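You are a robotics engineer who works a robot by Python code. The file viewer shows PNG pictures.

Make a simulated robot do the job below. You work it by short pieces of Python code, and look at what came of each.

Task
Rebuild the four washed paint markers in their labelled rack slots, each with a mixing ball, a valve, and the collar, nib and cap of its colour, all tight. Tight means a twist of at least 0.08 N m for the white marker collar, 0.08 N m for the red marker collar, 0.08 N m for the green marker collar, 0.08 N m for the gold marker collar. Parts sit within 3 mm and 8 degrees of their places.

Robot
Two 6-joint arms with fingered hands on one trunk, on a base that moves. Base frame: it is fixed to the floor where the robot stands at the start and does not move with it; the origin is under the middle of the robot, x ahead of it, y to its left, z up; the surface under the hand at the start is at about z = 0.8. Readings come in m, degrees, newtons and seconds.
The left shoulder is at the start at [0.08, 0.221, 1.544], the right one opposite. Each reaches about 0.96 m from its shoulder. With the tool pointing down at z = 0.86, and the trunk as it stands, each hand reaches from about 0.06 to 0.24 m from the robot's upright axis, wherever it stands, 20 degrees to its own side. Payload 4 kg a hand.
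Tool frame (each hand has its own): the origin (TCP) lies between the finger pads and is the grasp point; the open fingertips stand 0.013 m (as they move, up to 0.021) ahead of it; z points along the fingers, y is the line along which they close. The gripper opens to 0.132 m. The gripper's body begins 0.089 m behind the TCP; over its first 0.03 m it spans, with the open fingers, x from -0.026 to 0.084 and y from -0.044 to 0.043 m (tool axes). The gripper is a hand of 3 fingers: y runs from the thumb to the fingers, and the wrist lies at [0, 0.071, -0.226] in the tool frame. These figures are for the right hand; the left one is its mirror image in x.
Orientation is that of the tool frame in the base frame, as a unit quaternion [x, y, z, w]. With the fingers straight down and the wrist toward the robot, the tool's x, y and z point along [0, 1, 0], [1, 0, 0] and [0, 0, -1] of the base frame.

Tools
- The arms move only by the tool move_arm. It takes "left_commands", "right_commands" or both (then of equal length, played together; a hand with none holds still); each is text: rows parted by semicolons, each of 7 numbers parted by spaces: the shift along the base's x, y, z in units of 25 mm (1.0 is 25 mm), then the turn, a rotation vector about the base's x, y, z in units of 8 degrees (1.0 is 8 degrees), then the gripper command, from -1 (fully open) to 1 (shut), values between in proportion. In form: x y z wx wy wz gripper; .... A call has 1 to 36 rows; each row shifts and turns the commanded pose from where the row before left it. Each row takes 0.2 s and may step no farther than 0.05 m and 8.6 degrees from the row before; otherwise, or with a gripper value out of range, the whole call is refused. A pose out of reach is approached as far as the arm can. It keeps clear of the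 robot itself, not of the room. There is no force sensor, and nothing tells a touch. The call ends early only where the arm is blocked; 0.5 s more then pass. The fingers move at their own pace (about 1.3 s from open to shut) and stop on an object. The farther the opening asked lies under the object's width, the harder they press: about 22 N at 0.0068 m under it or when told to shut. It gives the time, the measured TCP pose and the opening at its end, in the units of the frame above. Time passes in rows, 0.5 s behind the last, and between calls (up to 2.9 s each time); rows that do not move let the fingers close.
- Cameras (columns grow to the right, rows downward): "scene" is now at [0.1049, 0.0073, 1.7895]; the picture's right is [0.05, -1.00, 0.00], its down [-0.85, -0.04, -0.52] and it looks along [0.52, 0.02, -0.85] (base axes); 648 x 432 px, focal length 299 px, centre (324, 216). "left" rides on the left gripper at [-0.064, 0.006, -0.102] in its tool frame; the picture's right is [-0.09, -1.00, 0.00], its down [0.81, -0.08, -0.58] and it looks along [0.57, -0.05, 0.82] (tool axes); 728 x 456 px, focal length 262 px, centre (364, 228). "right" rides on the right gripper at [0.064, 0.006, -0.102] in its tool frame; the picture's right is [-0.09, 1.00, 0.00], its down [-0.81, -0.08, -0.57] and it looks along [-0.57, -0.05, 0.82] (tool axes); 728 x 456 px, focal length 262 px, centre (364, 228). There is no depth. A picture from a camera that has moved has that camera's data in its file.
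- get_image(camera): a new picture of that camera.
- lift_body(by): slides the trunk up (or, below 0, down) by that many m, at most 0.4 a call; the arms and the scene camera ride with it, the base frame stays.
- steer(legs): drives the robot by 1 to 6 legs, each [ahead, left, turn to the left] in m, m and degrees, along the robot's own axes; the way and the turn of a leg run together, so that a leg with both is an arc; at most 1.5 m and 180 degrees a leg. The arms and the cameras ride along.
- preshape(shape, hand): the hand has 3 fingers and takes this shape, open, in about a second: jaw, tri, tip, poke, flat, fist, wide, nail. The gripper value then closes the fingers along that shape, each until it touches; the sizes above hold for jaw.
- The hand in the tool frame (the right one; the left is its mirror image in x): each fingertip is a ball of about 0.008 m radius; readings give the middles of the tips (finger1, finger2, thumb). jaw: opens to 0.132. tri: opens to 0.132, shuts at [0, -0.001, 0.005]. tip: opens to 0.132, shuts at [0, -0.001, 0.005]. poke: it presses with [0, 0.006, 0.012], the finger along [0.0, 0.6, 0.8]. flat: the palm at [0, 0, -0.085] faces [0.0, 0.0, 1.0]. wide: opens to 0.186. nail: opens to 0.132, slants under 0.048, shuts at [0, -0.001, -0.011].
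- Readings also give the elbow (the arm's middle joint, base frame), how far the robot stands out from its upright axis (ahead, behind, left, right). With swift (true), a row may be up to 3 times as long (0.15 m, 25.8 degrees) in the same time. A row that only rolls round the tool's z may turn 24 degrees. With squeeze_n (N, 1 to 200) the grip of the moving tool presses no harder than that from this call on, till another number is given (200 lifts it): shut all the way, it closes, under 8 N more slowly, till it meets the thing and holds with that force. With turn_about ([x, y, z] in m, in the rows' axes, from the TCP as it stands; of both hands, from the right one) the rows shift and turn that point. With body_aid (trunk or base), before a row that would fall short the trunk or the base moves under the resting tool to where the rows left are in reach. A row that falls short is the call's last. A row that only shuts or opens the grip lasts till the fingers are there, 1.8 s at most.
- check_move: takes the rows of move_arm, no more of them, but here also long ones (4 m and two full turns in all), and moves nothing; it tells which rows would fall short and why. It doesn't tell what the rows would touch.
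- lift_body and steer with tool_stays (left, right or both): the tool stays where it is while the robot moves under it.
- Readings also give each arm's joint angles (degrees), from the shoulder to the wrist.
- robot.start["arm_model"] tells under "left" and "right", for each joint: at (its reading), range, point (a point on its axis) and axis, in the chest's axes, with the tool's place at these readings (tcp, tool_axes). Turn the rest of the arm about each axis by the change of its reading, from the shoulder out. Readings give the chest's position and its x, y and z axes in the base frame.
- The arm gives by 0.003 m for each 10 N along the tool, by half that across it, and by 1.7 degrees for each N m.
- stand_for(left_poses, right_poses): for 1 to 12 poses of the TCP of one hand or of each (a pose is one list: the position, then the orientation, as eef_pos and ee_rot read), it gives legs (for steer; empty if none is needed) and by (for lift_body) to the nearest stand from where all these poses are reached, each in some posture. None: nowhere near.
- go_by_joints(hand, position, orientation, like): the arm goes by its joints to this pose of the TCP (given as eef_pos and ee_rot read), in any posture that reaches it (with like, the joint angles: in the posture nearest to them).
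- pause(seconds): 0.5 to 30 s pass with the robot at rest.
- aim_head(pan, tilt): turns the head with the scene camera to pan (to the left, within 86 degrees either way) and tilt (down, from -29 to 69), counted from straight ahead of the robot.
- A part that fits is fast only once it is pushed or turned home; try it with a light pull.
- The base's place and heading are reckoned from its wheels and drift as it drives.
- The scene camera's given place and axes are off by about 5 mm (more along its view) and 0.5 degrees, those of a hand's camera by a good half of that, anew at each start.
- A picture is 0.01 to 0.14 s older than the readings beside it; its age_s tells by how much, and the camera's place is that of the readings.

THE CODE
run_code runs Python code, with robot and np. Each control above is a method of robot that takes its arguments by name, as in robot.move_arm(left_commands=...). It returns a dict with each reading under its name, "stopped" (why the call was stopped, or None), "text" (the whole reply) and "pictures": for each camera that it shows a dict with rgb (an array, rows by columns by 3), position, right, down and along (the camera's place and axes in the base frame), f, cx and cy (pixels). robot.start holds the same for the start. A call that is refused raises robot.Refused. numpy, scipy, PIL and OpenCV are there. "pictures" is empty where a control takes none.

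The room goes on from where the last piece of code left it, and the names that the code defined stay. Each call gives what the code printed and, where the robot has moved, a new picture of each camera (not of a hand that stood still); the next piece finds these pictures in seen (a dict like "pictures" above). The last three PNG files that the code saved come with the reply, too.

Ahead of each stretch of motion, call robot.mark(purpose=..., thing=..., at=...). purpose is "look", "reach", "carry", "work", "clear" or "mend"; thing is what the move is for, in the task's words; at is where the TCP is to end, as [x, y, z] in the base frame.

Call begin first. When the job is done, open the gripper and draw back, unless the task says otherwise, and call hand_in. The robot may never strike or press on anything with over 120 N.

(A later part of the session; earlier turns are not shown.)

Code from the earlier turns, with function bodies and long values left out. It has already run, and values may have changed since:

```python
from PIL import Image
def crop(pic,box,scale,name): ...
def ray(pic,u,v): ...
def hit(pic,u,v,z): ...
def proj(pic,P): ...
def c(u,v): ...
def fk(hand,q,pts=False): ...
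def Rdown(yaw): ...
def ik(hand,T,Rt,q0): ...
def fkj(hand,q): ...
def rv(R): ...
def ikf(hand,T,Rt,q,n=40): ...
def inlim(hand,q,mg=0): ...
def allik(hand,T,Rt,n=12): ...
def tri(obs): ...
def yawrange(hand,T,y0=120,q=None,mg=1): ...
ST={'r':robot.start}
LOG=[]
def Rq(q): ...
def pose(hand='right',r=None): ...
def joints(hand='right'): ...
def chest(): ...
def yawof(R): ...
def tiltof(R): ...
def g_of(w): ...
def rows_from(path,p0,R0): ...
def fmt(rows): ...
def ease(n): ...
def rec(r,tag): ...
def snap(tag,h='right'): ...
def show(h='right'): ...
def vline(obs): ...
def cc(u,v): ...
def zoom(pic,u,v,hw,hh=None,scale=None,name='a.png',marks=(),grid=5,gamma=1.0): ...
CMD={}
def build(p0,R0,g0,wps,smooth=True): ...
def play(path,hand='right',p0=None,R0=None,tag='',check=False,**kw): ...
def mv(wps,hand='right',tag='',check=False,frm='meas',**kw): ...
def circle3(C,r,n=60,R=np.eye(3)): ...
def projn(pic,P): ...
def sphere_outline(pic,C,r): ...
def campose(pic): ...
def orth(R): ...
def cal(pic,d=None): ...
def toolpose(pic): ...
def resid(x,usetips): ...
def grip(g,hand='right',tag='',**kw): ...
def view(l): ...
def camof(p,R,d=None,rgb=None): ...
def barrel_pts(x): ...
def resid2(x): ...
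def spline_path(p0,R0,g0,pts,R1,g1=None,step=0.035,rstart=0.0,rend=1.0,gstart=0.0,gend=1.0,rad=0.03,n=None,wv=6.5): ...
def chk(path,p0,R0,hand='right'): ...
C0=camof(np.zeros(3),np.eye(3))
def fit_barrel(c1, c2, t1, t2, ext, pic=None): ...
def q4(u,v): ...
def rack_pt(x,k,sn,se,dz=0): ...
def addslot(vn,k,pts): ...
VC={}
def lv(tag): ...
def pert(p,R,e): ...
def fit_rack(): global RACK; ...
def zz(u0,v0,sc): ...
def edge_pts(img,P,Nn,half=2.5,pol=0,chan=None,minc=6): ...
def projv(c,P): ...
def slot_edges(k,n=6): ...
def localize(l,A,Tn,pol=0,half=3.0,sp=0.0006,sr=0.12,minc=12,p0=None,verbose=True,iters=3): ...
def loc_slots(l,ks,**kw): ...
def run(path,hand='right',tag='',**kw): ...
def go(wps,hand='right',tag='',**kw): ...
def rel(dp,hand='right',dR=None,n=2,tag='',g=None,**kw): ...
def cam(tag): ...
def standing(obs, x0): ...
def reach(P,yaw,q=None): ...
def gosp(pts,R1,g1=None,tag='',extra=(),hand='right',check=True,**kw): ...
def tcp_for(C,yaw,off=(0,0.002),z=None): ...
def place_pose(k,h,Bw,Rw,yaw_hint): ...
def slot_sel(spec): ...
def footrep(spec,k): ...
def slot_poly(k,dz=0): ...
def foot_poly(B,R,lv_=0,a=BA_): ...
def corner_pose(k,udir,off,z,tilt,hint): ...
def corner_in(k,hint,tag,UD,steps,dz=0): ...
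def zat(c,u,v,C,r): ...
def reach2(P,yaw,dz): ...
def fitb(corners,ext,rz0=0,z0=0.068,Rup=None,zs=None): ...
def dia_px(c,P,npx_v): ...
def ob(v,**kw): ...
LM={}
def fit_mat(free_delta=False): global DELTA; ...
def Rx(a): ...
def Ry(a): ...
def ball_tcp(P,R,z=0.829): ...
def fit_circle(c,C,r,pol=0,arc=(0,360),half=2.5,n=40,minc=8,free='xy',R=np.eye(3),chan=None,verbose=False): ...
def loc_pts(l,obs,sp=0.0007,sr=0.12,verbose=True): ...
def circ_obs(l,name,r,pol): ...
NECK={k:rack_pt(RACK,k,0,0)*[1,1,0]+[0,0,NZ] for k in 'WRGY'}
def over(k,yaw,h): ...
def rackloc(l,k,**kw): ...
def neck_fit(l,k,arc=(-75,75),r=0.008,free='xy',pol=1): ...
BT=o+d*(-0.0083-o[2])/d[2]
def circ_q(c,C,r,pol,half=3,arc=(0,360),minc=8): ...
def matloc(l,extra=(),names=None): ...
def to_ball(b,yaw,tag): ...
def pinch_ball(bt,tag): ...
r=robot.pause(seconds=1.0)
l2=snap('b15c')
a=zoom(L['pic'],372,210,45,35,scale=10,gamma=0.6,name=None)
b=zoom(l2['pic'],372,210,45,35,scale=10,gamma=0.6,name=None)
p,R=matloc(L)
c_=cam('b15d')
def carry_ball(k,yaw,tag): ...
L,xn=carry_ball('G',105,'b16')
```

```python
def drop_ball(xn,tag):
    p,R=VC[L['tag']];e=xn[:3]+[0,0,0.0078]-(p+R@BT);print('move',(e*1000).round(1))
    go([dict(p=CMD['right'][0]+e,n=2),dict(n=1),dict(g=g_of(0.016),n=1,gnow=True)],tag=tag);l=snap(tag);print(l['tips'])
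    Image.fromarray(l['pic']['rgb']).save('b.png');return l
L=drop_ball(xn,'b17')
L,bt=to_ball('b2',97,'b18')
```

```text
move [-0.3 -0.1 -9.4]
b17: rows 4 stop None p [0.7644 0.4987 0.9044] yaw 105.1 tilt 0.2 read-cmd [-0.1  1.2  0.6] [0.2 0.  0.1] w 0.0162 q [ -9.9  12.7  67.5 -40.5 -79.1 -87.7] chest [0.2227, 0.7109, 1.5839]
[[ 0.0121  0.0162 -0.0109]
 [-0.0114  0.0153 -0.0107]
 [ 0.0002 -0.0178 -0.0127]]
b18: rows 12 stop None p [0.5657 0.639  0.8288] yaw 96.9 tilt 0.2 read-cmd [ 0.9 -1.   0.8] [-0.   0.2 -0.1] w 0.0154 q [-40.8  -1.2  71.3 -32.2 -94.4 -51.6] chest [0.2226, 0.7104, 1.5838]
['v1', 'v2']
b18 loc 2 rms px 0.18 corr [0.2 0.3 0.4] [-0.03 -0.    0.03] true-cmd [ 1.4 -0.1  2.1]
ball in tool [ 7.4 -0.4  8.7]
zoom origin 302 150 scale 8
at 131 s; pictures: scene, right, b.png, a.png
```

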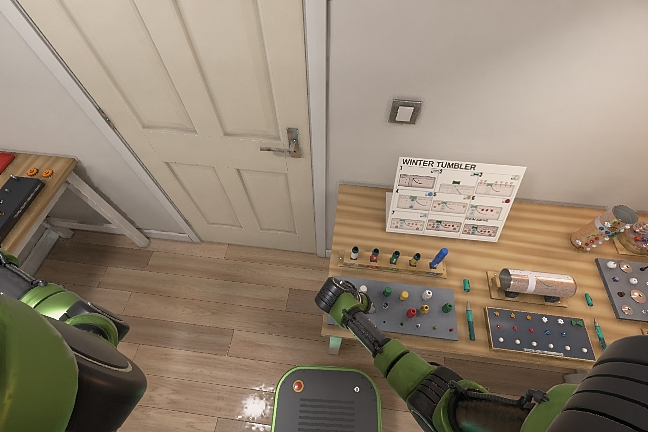

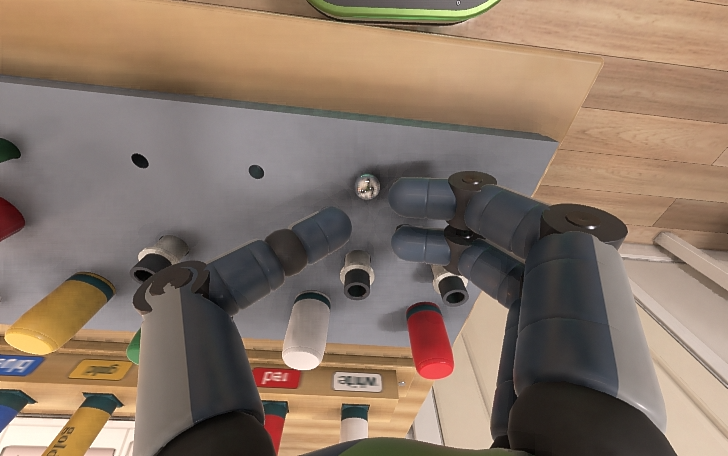

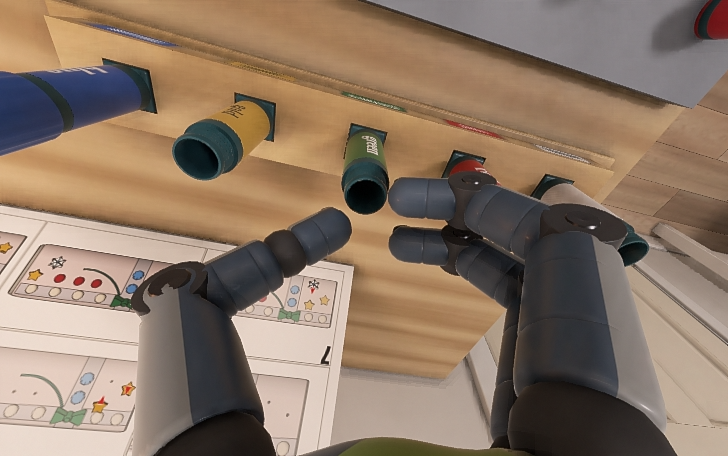

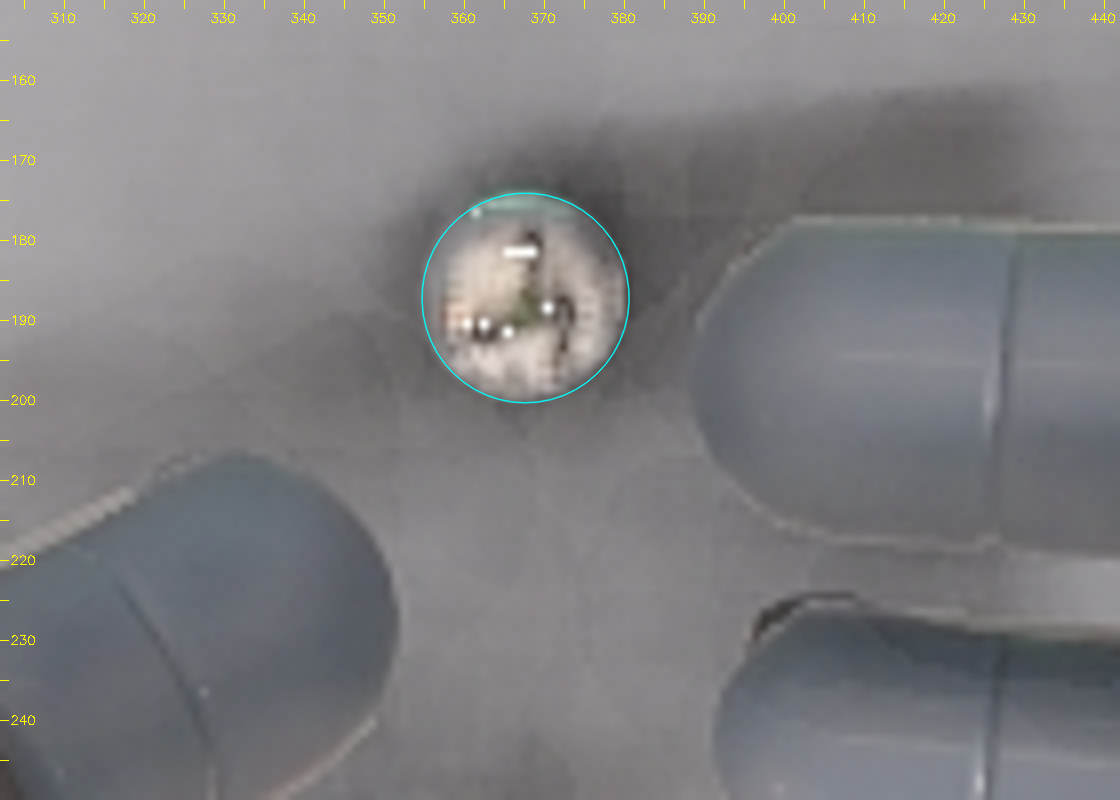

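```python
def pinch_ball(bt,tag):
    p,R=CMD['right'];d=R@np.array([bt[0]-0.0058,bt[1]+0.0007,0]);d[2]=0.8116-VC[L['tag']][0][2]
    go([dict(p=p+d,n=3),dict(n=1),dict(g=g_of(0.003),n=1,gnow=True),dict(n=2)],tag=tag,squeeze_n=5);l=snap(tag);print(l['tips'])
    p,R=matloc(l);print('tcp z',p[2]);zoom(l['pic'],372,210,45,35,scale=10,gamma=0.6);return l
L=pinch_ball(bt,'b19')
```

```text
b19: rows 7 stop None p [0.5625 0.6388 0.8134] yaw 96.9 tilt 0.3 read-cmd [-0.7 -1.3  3.9] [-0.1  0.2 -0.1] w 0.0086 q [-41.1  -0.1  66.7 -32.  -91.6 -49.5] chest [0.2223, 0.7101, 1.5838]
[[ 0.0121  0.0114 -0.012 ]
 [-0.0123  0.0097 -0.0124]
 [-0.0006 -0.0102 -0.0147]]
['v1', 'v2', 'v4']
b19 loc 3 rms px 0.29 corr [ 0.1  0.5 -0.9] [ 0.07  0.01 -0.01] true-cmd [-0.4 -0.2  2.9]
tcp z 0.8123526688137694
zoom origin 327 175 scale 10
at 134 s; pictures: scene, right, a.png
```

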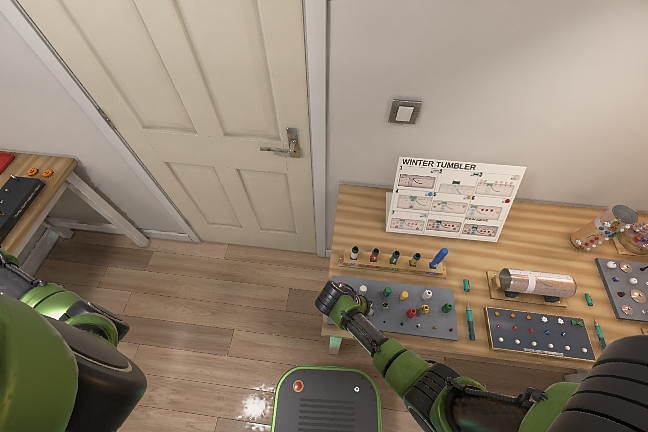

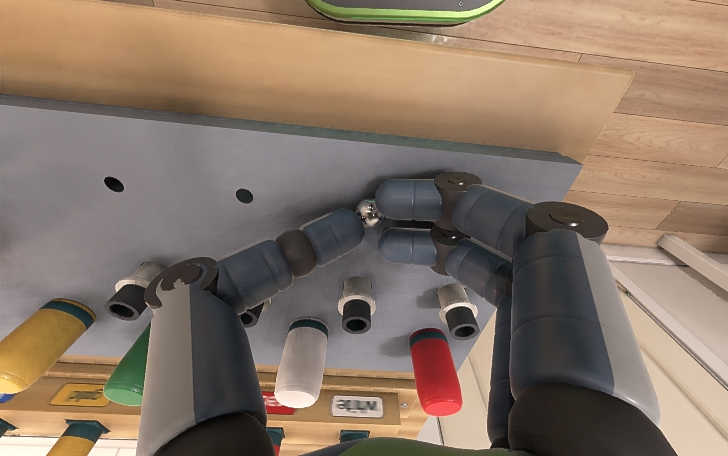

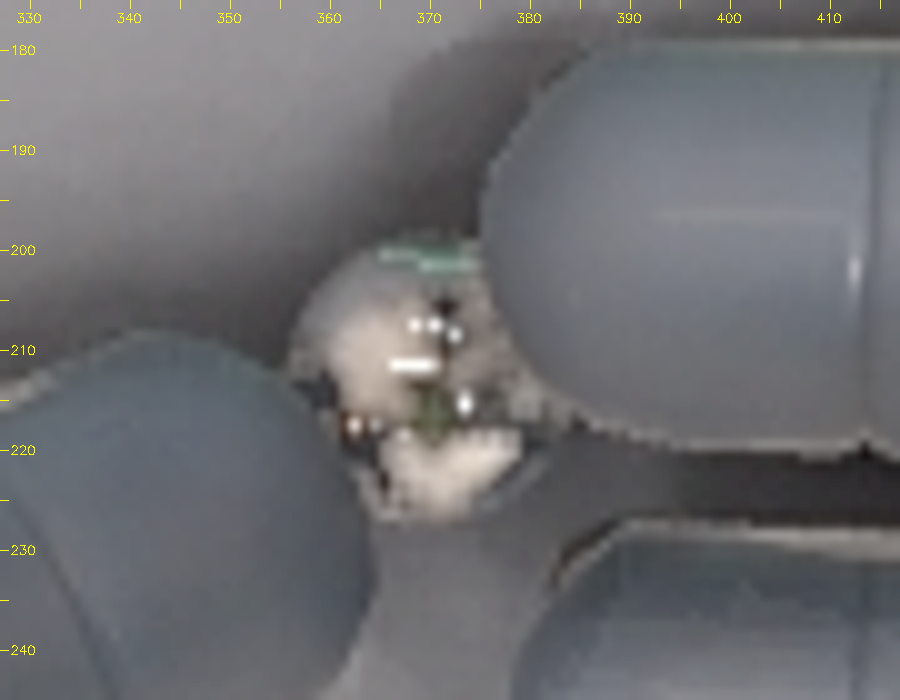

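```python
def lift_ball(k,tag):
    robot.mark(purpose='carry',thing='mixing ball',at=NECK[k].round(3).tolist());p,R=CMD['right']
    go([dict(p=p+[0,0,0.0012],n=1),dict(n=1),dict(p=p+[0,0,0.012],n=2)],tag=tag);l=snap(tag);print(l['tips']);zoom(l['pic'],372,210,45,35,scale=10,gamma=0.6);return l
L=lift_ball('R','b20')
```

```text
b20: rows 4 stop None p [0.5623 0.6396 0.8234] yaw 96.9 tilt 0.2 read-cmd [-0.9 -0.5  1.9] [-0.   0.2 -0.1] w 0.006 q [-41.2  -1.   69.7 -31.9 -93.3 -50.5] chest [0.2225, 0.7103, 1.5838]
[[ 0.0117  0.0116 -0.0101]
 [-0.0111  0.0079 -0.0114]
 [-0.0006 -0.0099 -0.0128]]
zoom origin 327 175 scale 10
at 135 s; pictures: scene, right, a.png
```

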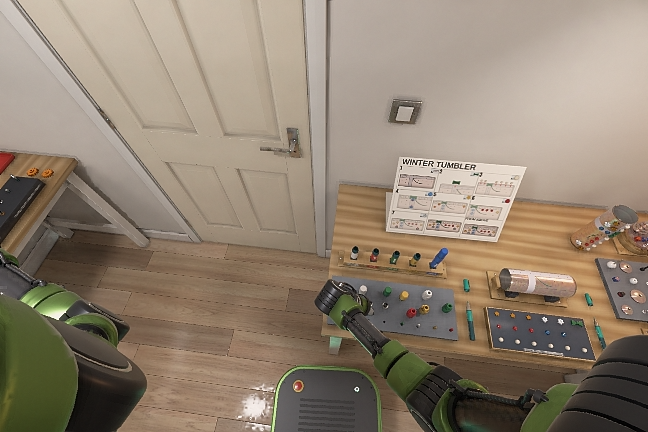

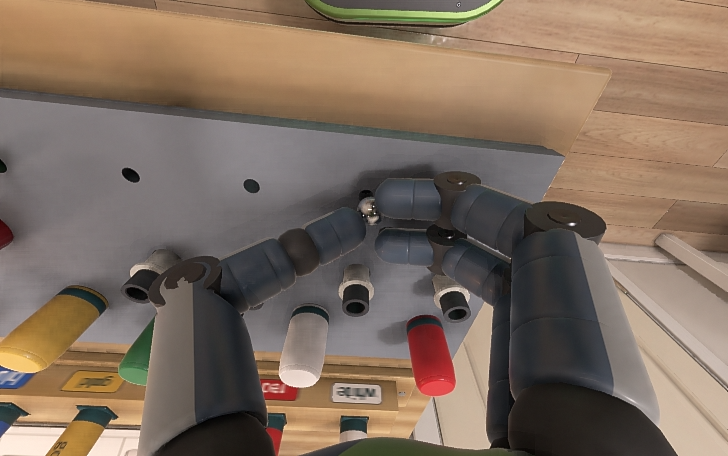

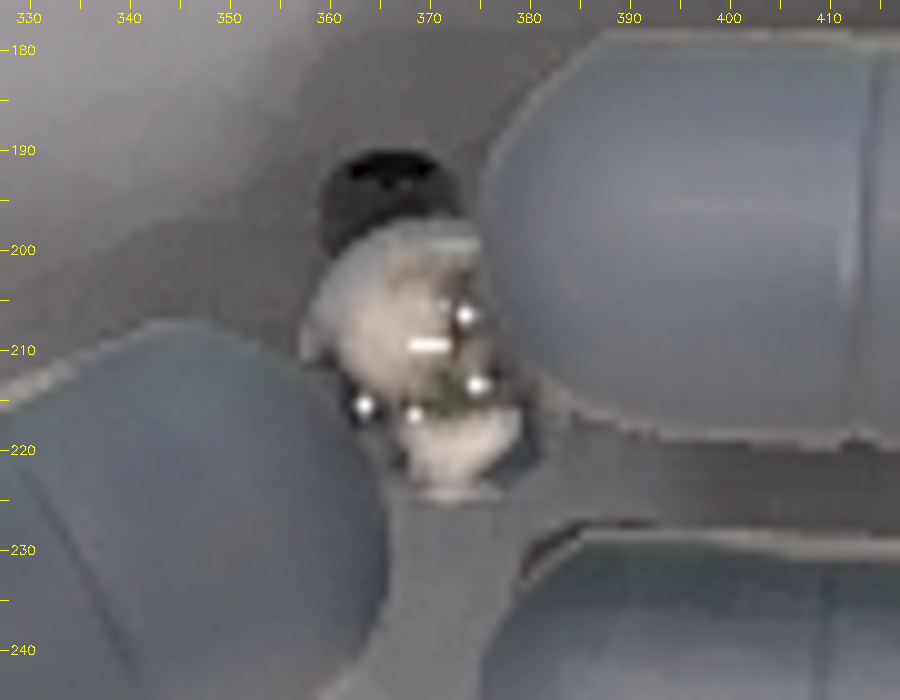

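```python
def ball_bt(u,v,z=-0.0075):
    o,d=ray(C0,u,v);return o+d*(z-o[2])/d[2]
BT=ball_bt(371.3,210.8);print(BT)
L,xn=carry_ball('R',105,'b21')
```

```text
[ 0.00444645  0.00071979 -0.0075    ]
b21: rows 14 stop None p [0.7671 0.5637 0.9153] yaw 104.9 tilt 0.2 read-cmd [-1.3 -1.8  1.3] [-0.1  0.1 -0.1] w 0.006 q [-17.9  15.7  65.2 -40.3 -84.9 -81.9] chest [0.2242, 0.71, 1.5839]
[[ 0.0117  0.0116 -0.0101]
 [-0.0111  0.0079 -0.0114]
 [-0.0006 -0.0099 -0.0128]]
b21 loc n 22 of 24 rms px 0.65 corr mm [-0.5 -0.3 -0. ] [-0.02  0.02  0.  ]
circle [0.7645 0.5643 0.9045 0.008 ] n 22 rms 0.35
zoom origin 322 155 scale 10
at 138 s; pictures: scene, right, a.png
```

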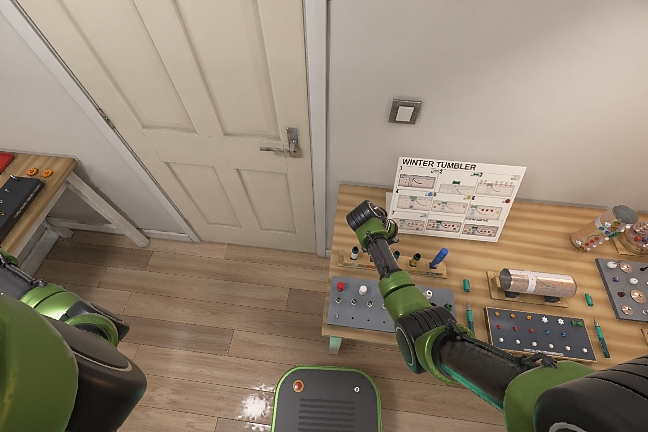

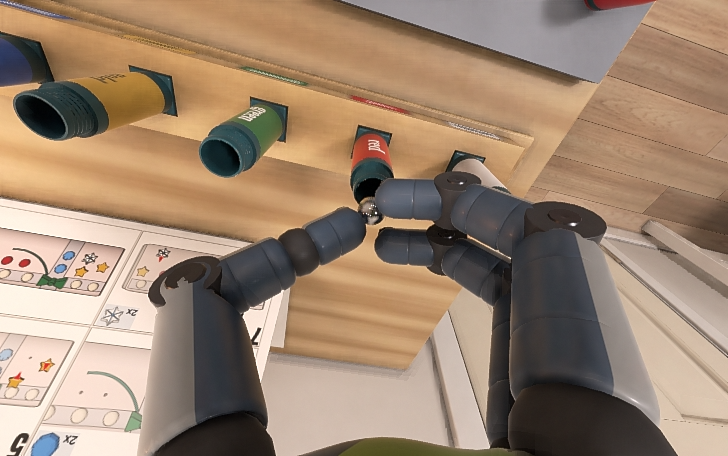

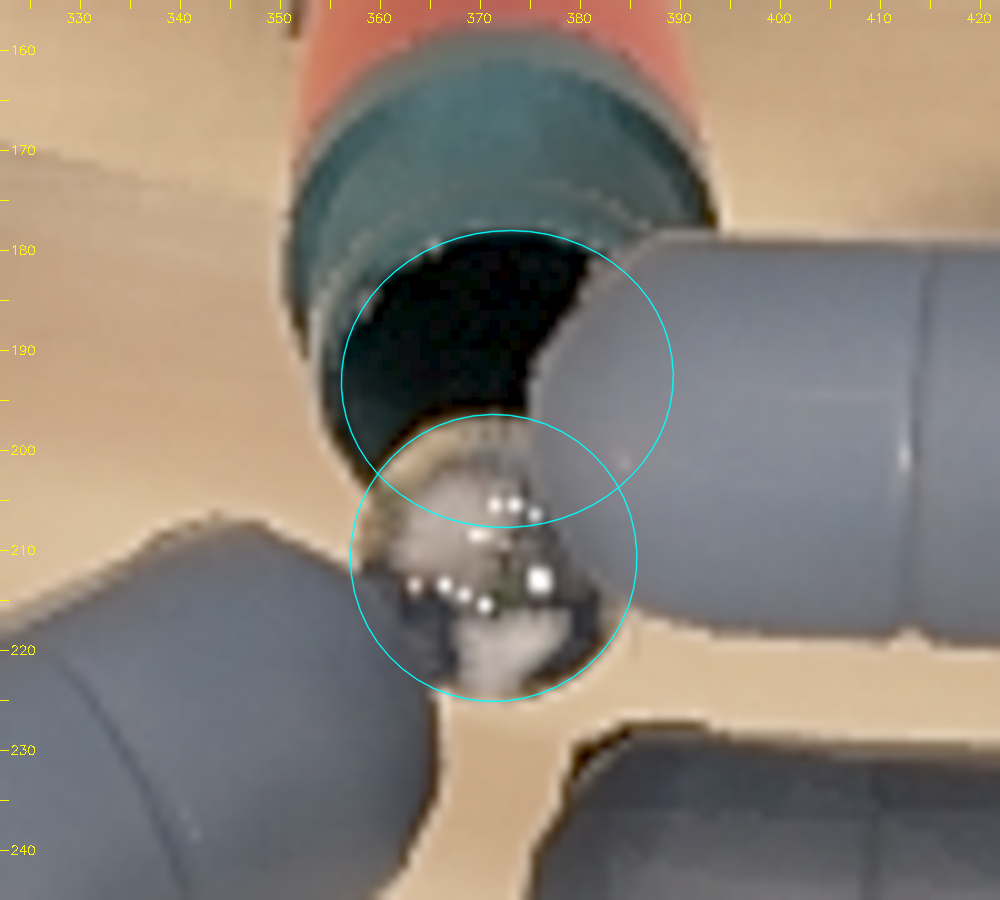

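```python
xn[:3]+=CMD['right'][1]@np.array([0,-0.0005,0]);xn[2]=0.9045-0.0006
L=drop_ball(xn,'b22')
L,bt=to_ball('b1',102,'b23')
```

```text
move [  1.6   0.9 -11.7]
b22: rows 4 stop None p [0.7684 0.5654 0.903 ] yaw 104.9 tilt 0.2 read-cmd [-1.6 -1.   0.7] [-0.1  0.1 -0.1] w 0.0156 q [-18.1  16.7  61.7 -40.4 -83.1 -80.2] chest [0.2241, 0.71, 1.5839]
[[ 0.0119  0.016  -0.011 ]
 [-0.0131  0.0145 -0.011 ]
 [ 0.0002 -0.0168 -0.0111]]
b23: rows 12 stop None p [0.5678 0.6923 0.8275] yaw 101.9 tilt 0.2 read-cmd [-0.7 -0.3 -0.5] [ 0.1  0.1 -0.1] w 0.0159 q [-47.3   4.2  64.7 -31.6 -93.9 -49.6] chest [0.2217, 0.7111, 1.5844]
['v1', 'v3']
b23 loc 2 rms px 0.02 corr [-0.2  0.1 -0.2] [ 0.  0. -0.] true-cmd [-1.1 -0.2 -0.5]
ball in tool [ 4.9 -0.7  6.3]
zoom origin 302 150 scale 8
at 143 s; pictures: scene, right, b.png, a.png
```

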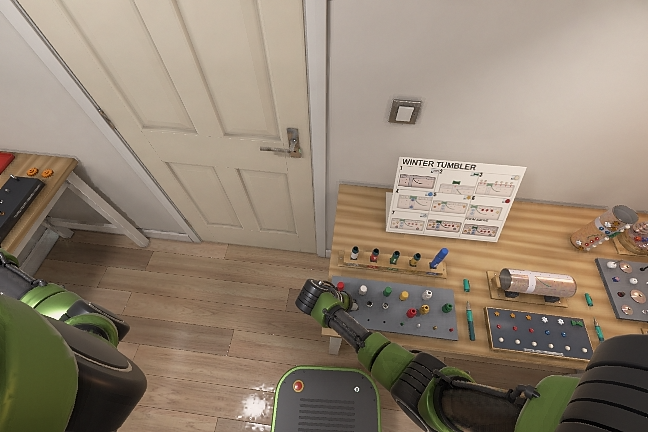

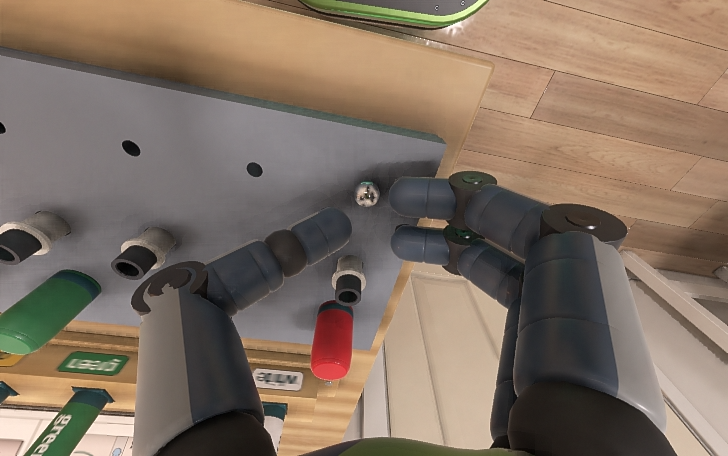

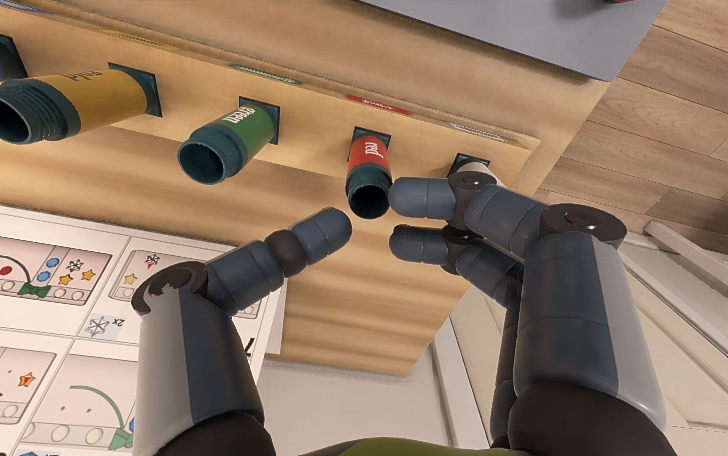

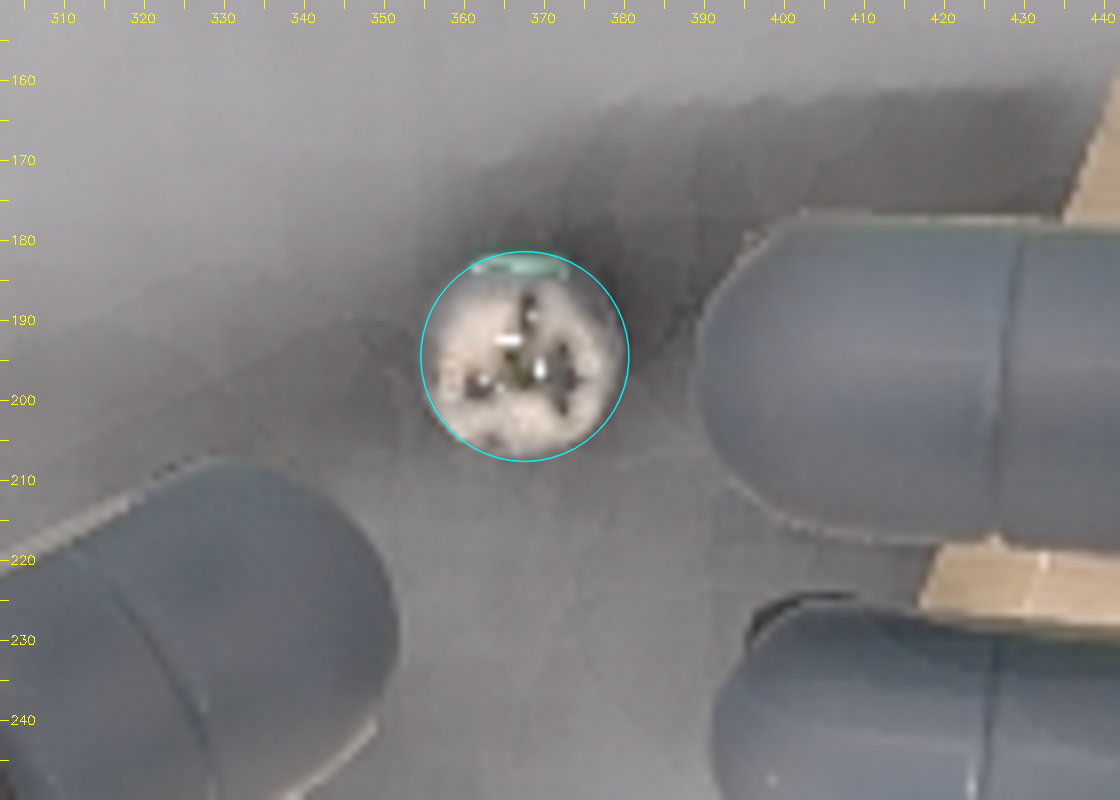

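```python
p,R=CMD['right'];d=R@np.array([bt[0]-0.0055,bt[1]+0.0005,0]);d[2]=0.8113-p[2]
go([dict(p=p+d,n=3)],tag='b24');L=snap('b24');p,R=matloc(L);bt=R.T@(LM['b1']-p);print('ball in tool',(bt*1000).round(1),p)
c_=cam('b24');zoom(c_,372,210,45,35,scale=10,gamma=0.6,marks=[sphere_outline(c_,LM['b1'],0.006)]);
```

```text
b24: rows 3 stop None p [0.5682 0.6921 0.8129] yaw 101.8 tilt 0.1 read-cmd [-0.9 -0.5  1.6] [ 0.  -0.1 -0.2] w 0.0162 q [-47.2   5.7  60.1 -31.6 -91.2 -48.1] chest [0.2218, 0.7102, 1.5838]
['v1', 'v3']
b24 loc 2 rms px 0.06 corr [ 0.4 -0.3  0.1] [-0.02  0.    0.03] true-cmd [-0.5 -0.6  1.9]
ball in tool [ 6.   0.1 -8.1] [0.56863901 0.69195122 0.81320314]
zoom origin 327 175 scale 10
at 144 s; pictures: scene, right, a.png
```

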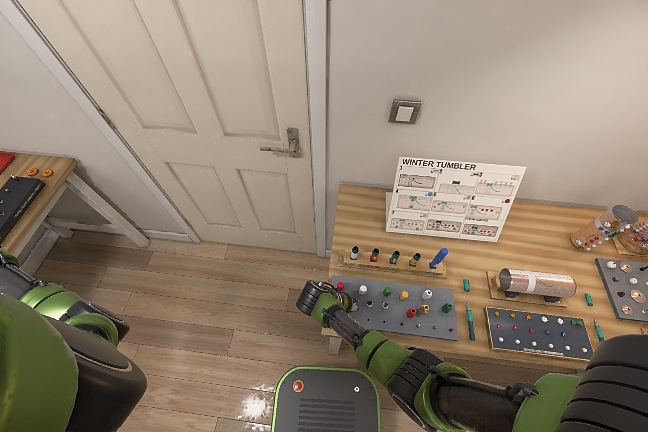

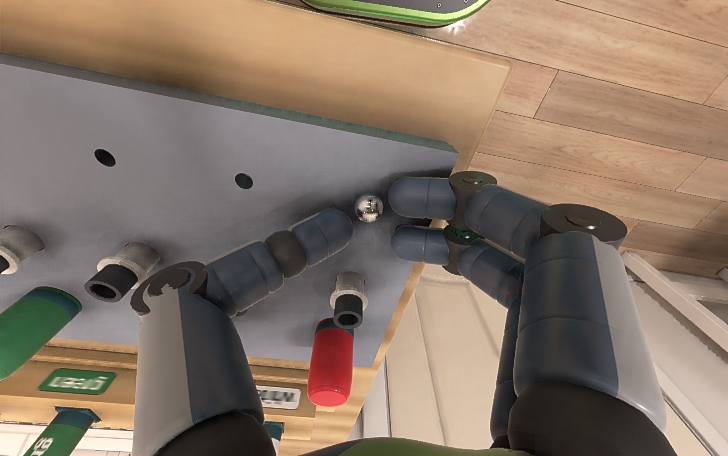

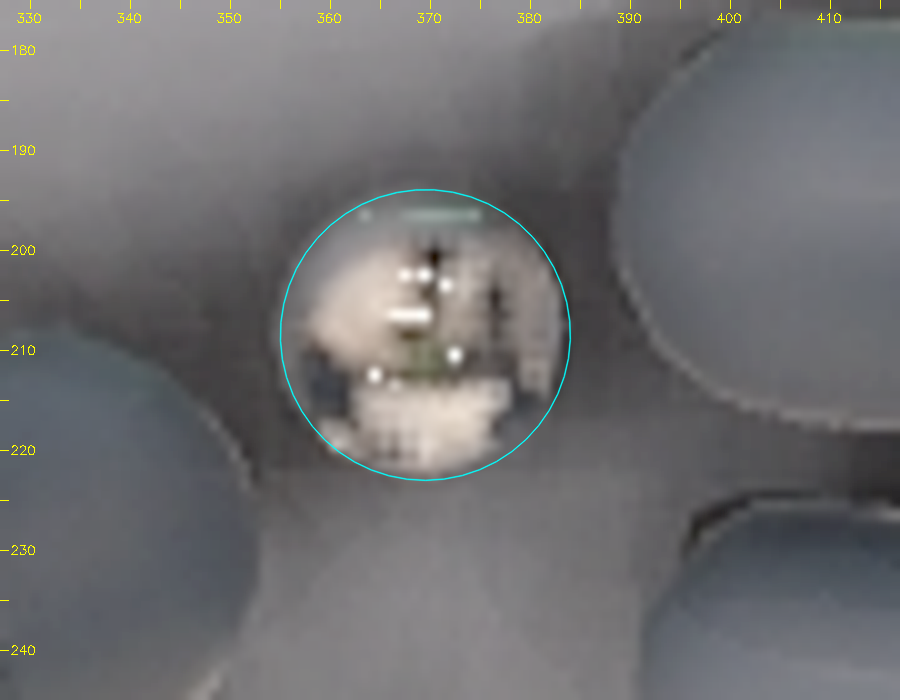

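```python
import inspect
robot.mark(purpose="reach",thing="mixing ball",at=[float(x) for x in CMD['right'][0]] if isinstance(CMD['right'],(tuple,list)) else [0.563,0.691,0.814])
go([dict(g=g_of(0.003),n=1,gnow=True),dict(n=2)],tag='b1close',squeeze_n=5)
L=snap('b1c')
show()
```

```text
b1close: rows 3 stop None p [0.5692 0.6915 0.8119] yaw 101.8 tilt 0.1 read-cmd [ 0.1 -1.1  0.6] [ 0.1  0.  -0.2] w 0.0074 q [-47.1   5.7  59.9 -31.6 -91.  -48. ] chest [0.2223, 0.7105, 1.5837]
t 145.1 stop None p [0.5692 0.6915 0.8119] yaw 101.8 tilt 0.11 w 0.0074 q [-47.1   5.7  59.9 -31.6 -91.  -48. ] chest [0.2223, 0.7105, 1.5837]
at 145 s; pictures: scene, right
```

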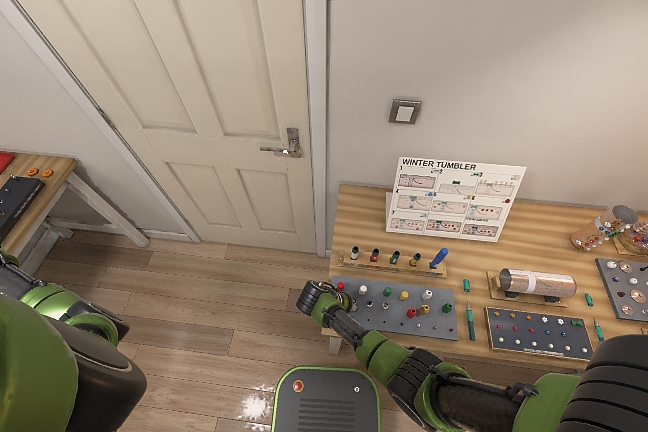

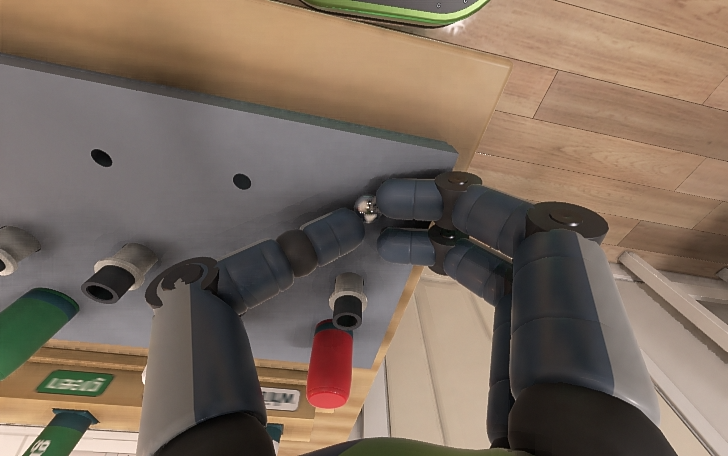

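```python
print(L['tips'])
L=lift_ball('W','b1lift')
```

```text
[[ 0.0118  0.0109 -0.0112]
 [-0.012   0.0097 -0.012 ]
 [ 0.0001 -0.0109 -0.0143]]
b1lift: rows 4 stop None p [0.5688 0.6926 0.823 ] yaw 101.9 tilt 0.1 read-cmd [-0.3  0.  -0.3] [ 0.1  0.  -0.1] w 0.0042 q [-47.1   4.6  63.4 -31.6 -93.  -49.3] chest [0.2228, 0.7111, 1.5836]
[[ 0.0117  0.009  -0.0109]
 [-0.0114  0.0089 -0.011 ]
 [-0.0006 -0.0104 -0.0138]]
zoom origin 327 175 scale 10
at 146 s; pictures: scene, right, a.png
```

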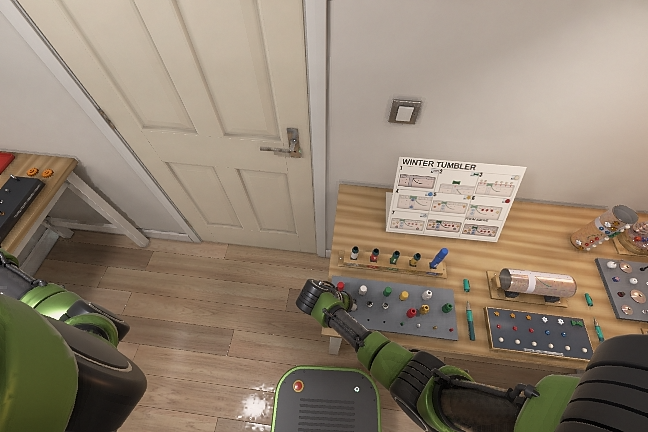

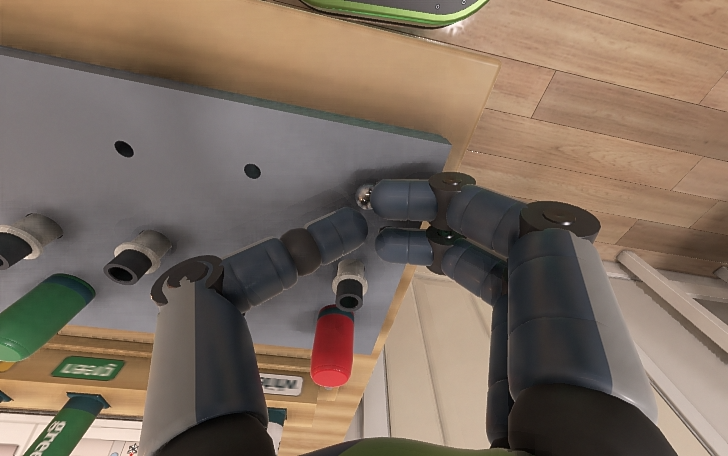

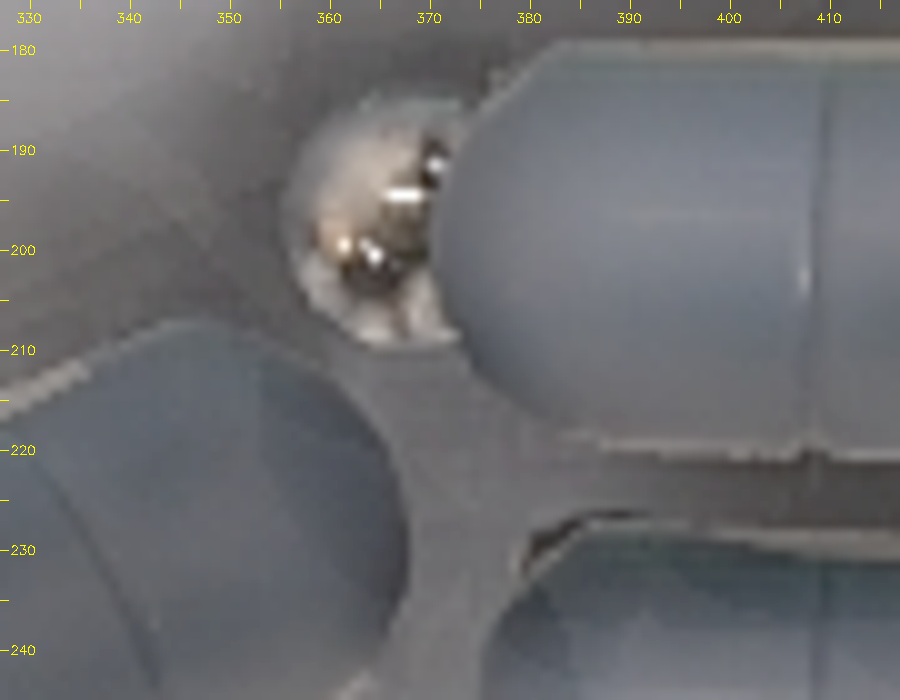

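```python
p,R=matloc(L);c_=cam('b1lift')
P=hit(c_,367.8,196.8,0.8213) 
print(P, LM['b1'], (R.T@(P-p)*1000).round(1), CMD['right'][0], p)
zoom(c_,372,205,45,35,scale=10,gamma=0.6,marks=[sphere_outline(c_,LM['b1'],0.006)])
l=[l for l in LOG if l['tag']=='b1c'][-1];p2,R2=matloc(l);c2=cam('b1c');print(p2,(R2.T@(LM['b1']-p2)*1000).round(1))
zoom(c2,372,210,45,35,scale=10,gamma=0.6,name='b.png',marks=[sphere_outline(c2,LM['b1'],0.006)])
l=[l for l in LOG if l['tag']=='b19'][-1];c3=cam('b19');zoom(c3,372,210,45,35,scale=10,gamma=0.6,name='c.png')
```

```text
['v1']
b1lift loc 1 rms px 0.06 corr [-0.5 -0.1 -0.7] [ 0.    0.01 -0.  ] true-cmd [-0.3 -0.7 -0.2]
[0.56290116 0.69014488 0.8213    ] [0.56276054 0.6907876  0.82126877] [ 6.2 -0.5  1.8] [0.56912549 0.69259387 0.8233    ] [0.56883505 0.69189262 0.82308422]
zoom origin 327 170 scale 10
['v1', 'v3']
b1c loc 2 rms px 0.08 corr [-0.6  0.6 -0.1] [-0.05 -0.    0.02] true-cmd [ -0.3  -0.3 -11. ]
[0.56886805 0.69231231 0.81231868] [ 6.3 -0.2 -9. ]
zoom origin 327 175 scale 10
zoom origin 327 175 scale 10
at 146 s; pictures: a.png, b.png, c.png
```

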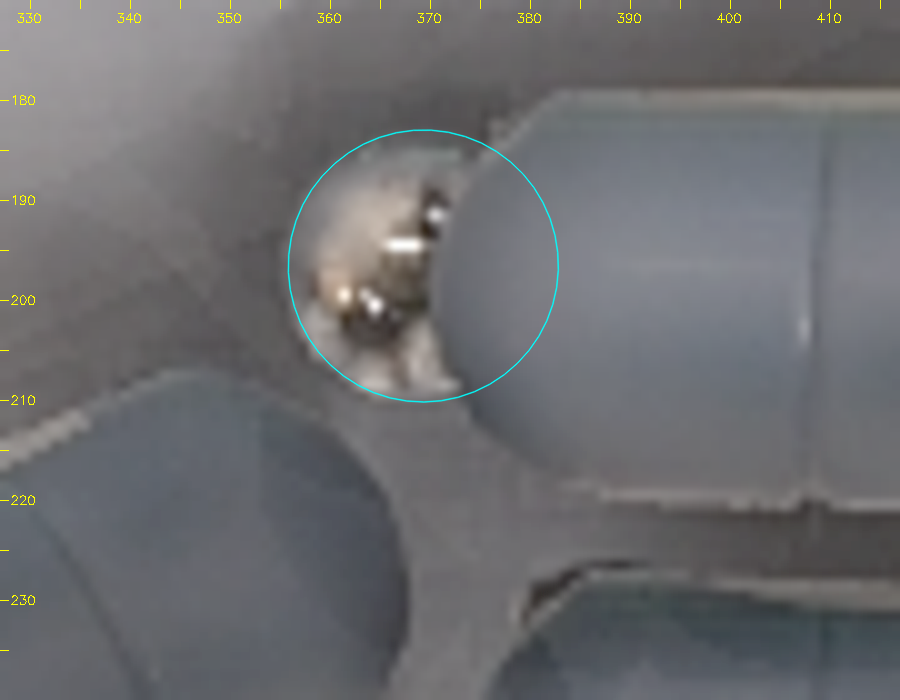

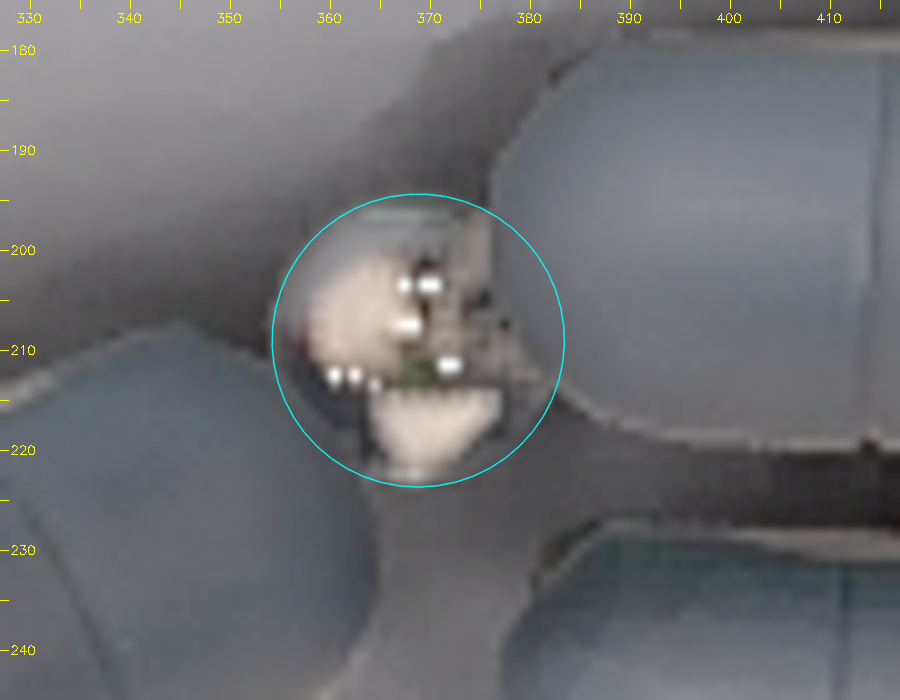

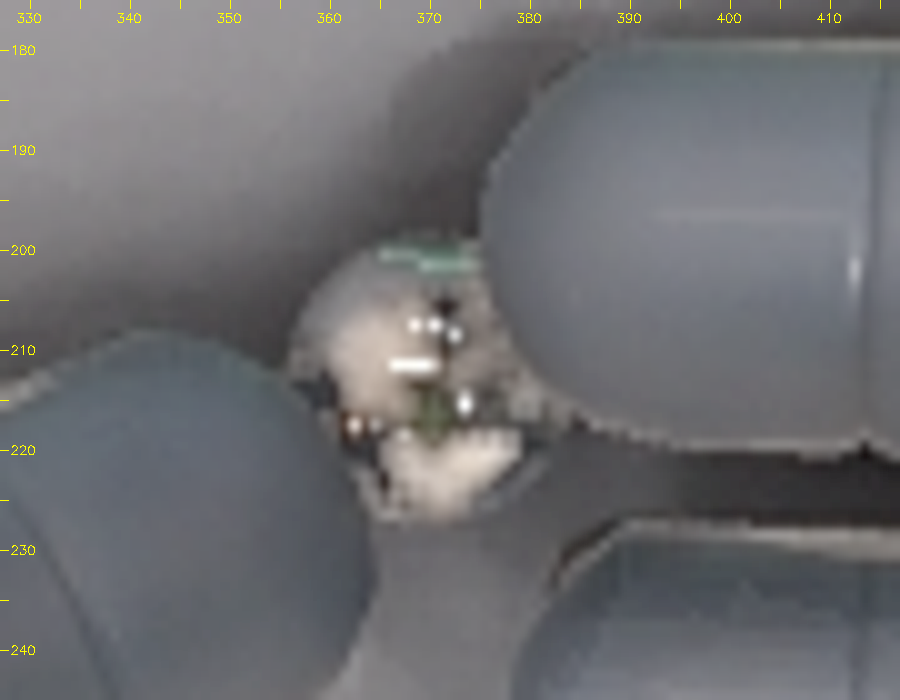

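```python
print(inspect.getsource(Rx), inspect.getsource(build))
p,R=CMD['right'];pv=VC['b1lift'][0]
Rn=Rdown(102)@Rx(-3.5)
print(Rn@np.array([0,-0.011,0]))
B=LM['b1']+[0,-0.0002,0]
T=B-Rn@np.array([0.0045,-0.0003,-0.0103]); print(T)
off=np.array([0.0003,0.0005,0])
robot.mark(purpose='mend',thing='mixing ball',at=T.round(3).tolist())
go([dict(g=g_of(0.014),n=1,gnow=True),dict(p=T+off+[0,0,0.006],R=Rn,n=2),dict(p=T+off,n=2),dict(n=1)],tag='b1d')
L=snap('b1d');p,R=matloc(L);print(p,(R.T@(LM['b1']-p)*1000).round(1),L['tips'])
c_=cam('b1d');zoom(c_,372,210,45,35,scale=10,gamma=0.6,marks=[sphere_outline(c_,LM['b1'],0.006)])
```

```text
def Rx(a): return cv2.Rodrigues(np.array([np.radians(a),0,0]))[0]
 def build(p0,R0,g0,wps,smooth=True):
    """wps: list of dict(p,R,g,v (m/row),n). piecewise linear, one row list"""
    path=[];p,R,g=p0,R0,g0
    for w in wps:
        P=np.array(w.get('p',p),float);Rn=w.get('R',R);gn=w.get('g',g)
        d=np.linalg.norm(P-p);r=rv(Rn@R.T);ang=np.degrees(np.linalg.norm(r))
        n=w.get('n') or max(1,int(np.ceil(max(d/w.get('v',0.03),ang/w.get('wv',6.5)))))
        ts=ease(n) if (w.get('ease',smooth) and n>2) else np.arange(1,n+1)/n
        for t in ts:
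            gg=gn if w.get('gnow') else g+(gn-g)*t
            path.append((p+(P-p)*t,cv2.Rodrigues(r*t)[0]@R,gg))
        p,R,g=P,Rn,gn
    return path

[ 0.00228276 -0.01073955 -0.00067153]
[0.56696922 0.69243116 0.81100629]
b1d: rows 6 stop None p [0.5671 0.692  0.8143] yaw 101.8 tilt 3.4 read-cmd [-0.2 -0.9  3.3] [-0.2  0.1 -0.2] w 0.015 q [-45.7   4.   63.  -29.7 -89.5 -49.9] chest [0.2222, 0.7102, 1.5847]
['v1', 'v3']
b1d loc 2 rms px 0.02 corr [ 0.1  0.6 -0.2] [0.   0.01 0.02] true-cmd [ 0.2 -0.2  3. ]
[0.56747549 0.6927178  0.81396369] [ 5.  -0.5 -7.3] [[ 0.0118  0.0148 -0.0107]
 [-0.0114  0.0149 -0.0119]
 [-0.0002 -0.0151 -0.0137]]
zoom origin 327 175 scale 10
at 148 s; pictures: scene, right, a.png
```

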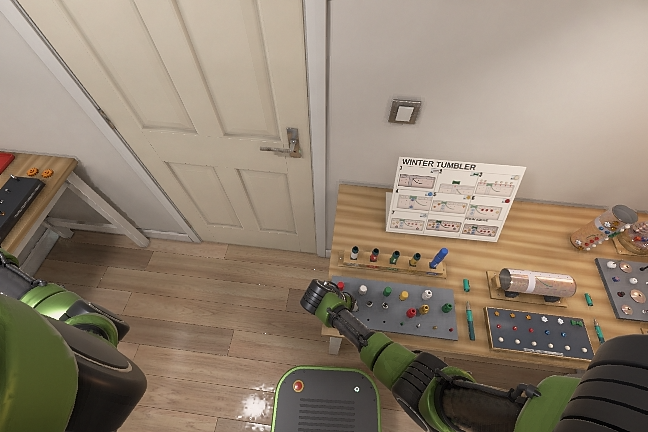

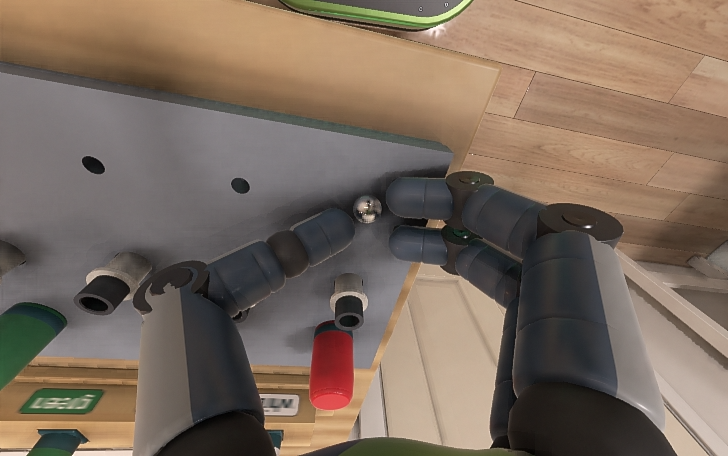

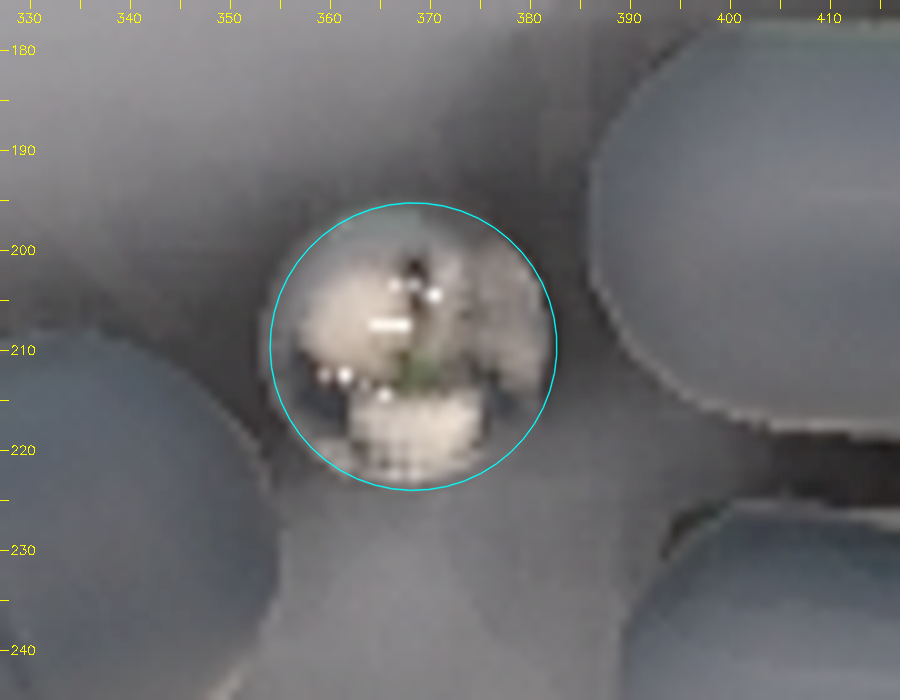

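```python
p,R=CMD['right']
Rn=Rdown(102)@Rx(1.0)
T=LM['b1']+[0,-0.0002,0]-Rn@np.array([0.0038,-0.0005,-0.0103]); T=T+[0,0.0003,0]; T[2]=0.8108;print(T-p)
go([dict(p=T+[0,0,0.002],R=Rn,n=2),dict(p=T,n=1),dict(n=1),dict(g=g_of(0.003),n=1,gnow=True),dict(n=2)],tag='b1e',squeeze_n=5)
L=snap('b1e');p,R=matloc(L);print(p,(R.T@(LM['b1']-p)*1000).round(1),L['tips'])
c_=cam('b1e');zoom(c_,372,210,45,35,scale=10,gamma=0.6,marks=[sphere_outline(c_,LM['b1'],0.006)])
```

```text
[-0.00085828 -0.00094033 -0.00020629]
b1e: rows 7 stop None p [0.5658 0.6899 0.8133] yaw 101.9 tilt 1.0 read-cmd [-0.6 -2.1  2.5] [-0.1  0.2 -0.1] w 0.0063 q [-47.8   6.1  59.3 -32.  -92.  -47.5] chest [0.2227, 0.7104, 1.5846]
['v1', 'v3']
b1e loc 2 rms px 0.04 corr [0.5 0.8 0.1] [0.01 0.   0.02] true-cmd [-0.1 -0.8  2. ]
[0.56633167 0.6911712  0.81279485] [ 3.6  0.2 -8.5] [[ 0.0118  0.0104 -0.0112]
 [-0.0125  0.0083 -0.0124]
 [ 0.0005 -0.0114 -0.0125]]
zoom origin 327 175 scale 10
at 151 s; pictures: scene, right, a.png
```

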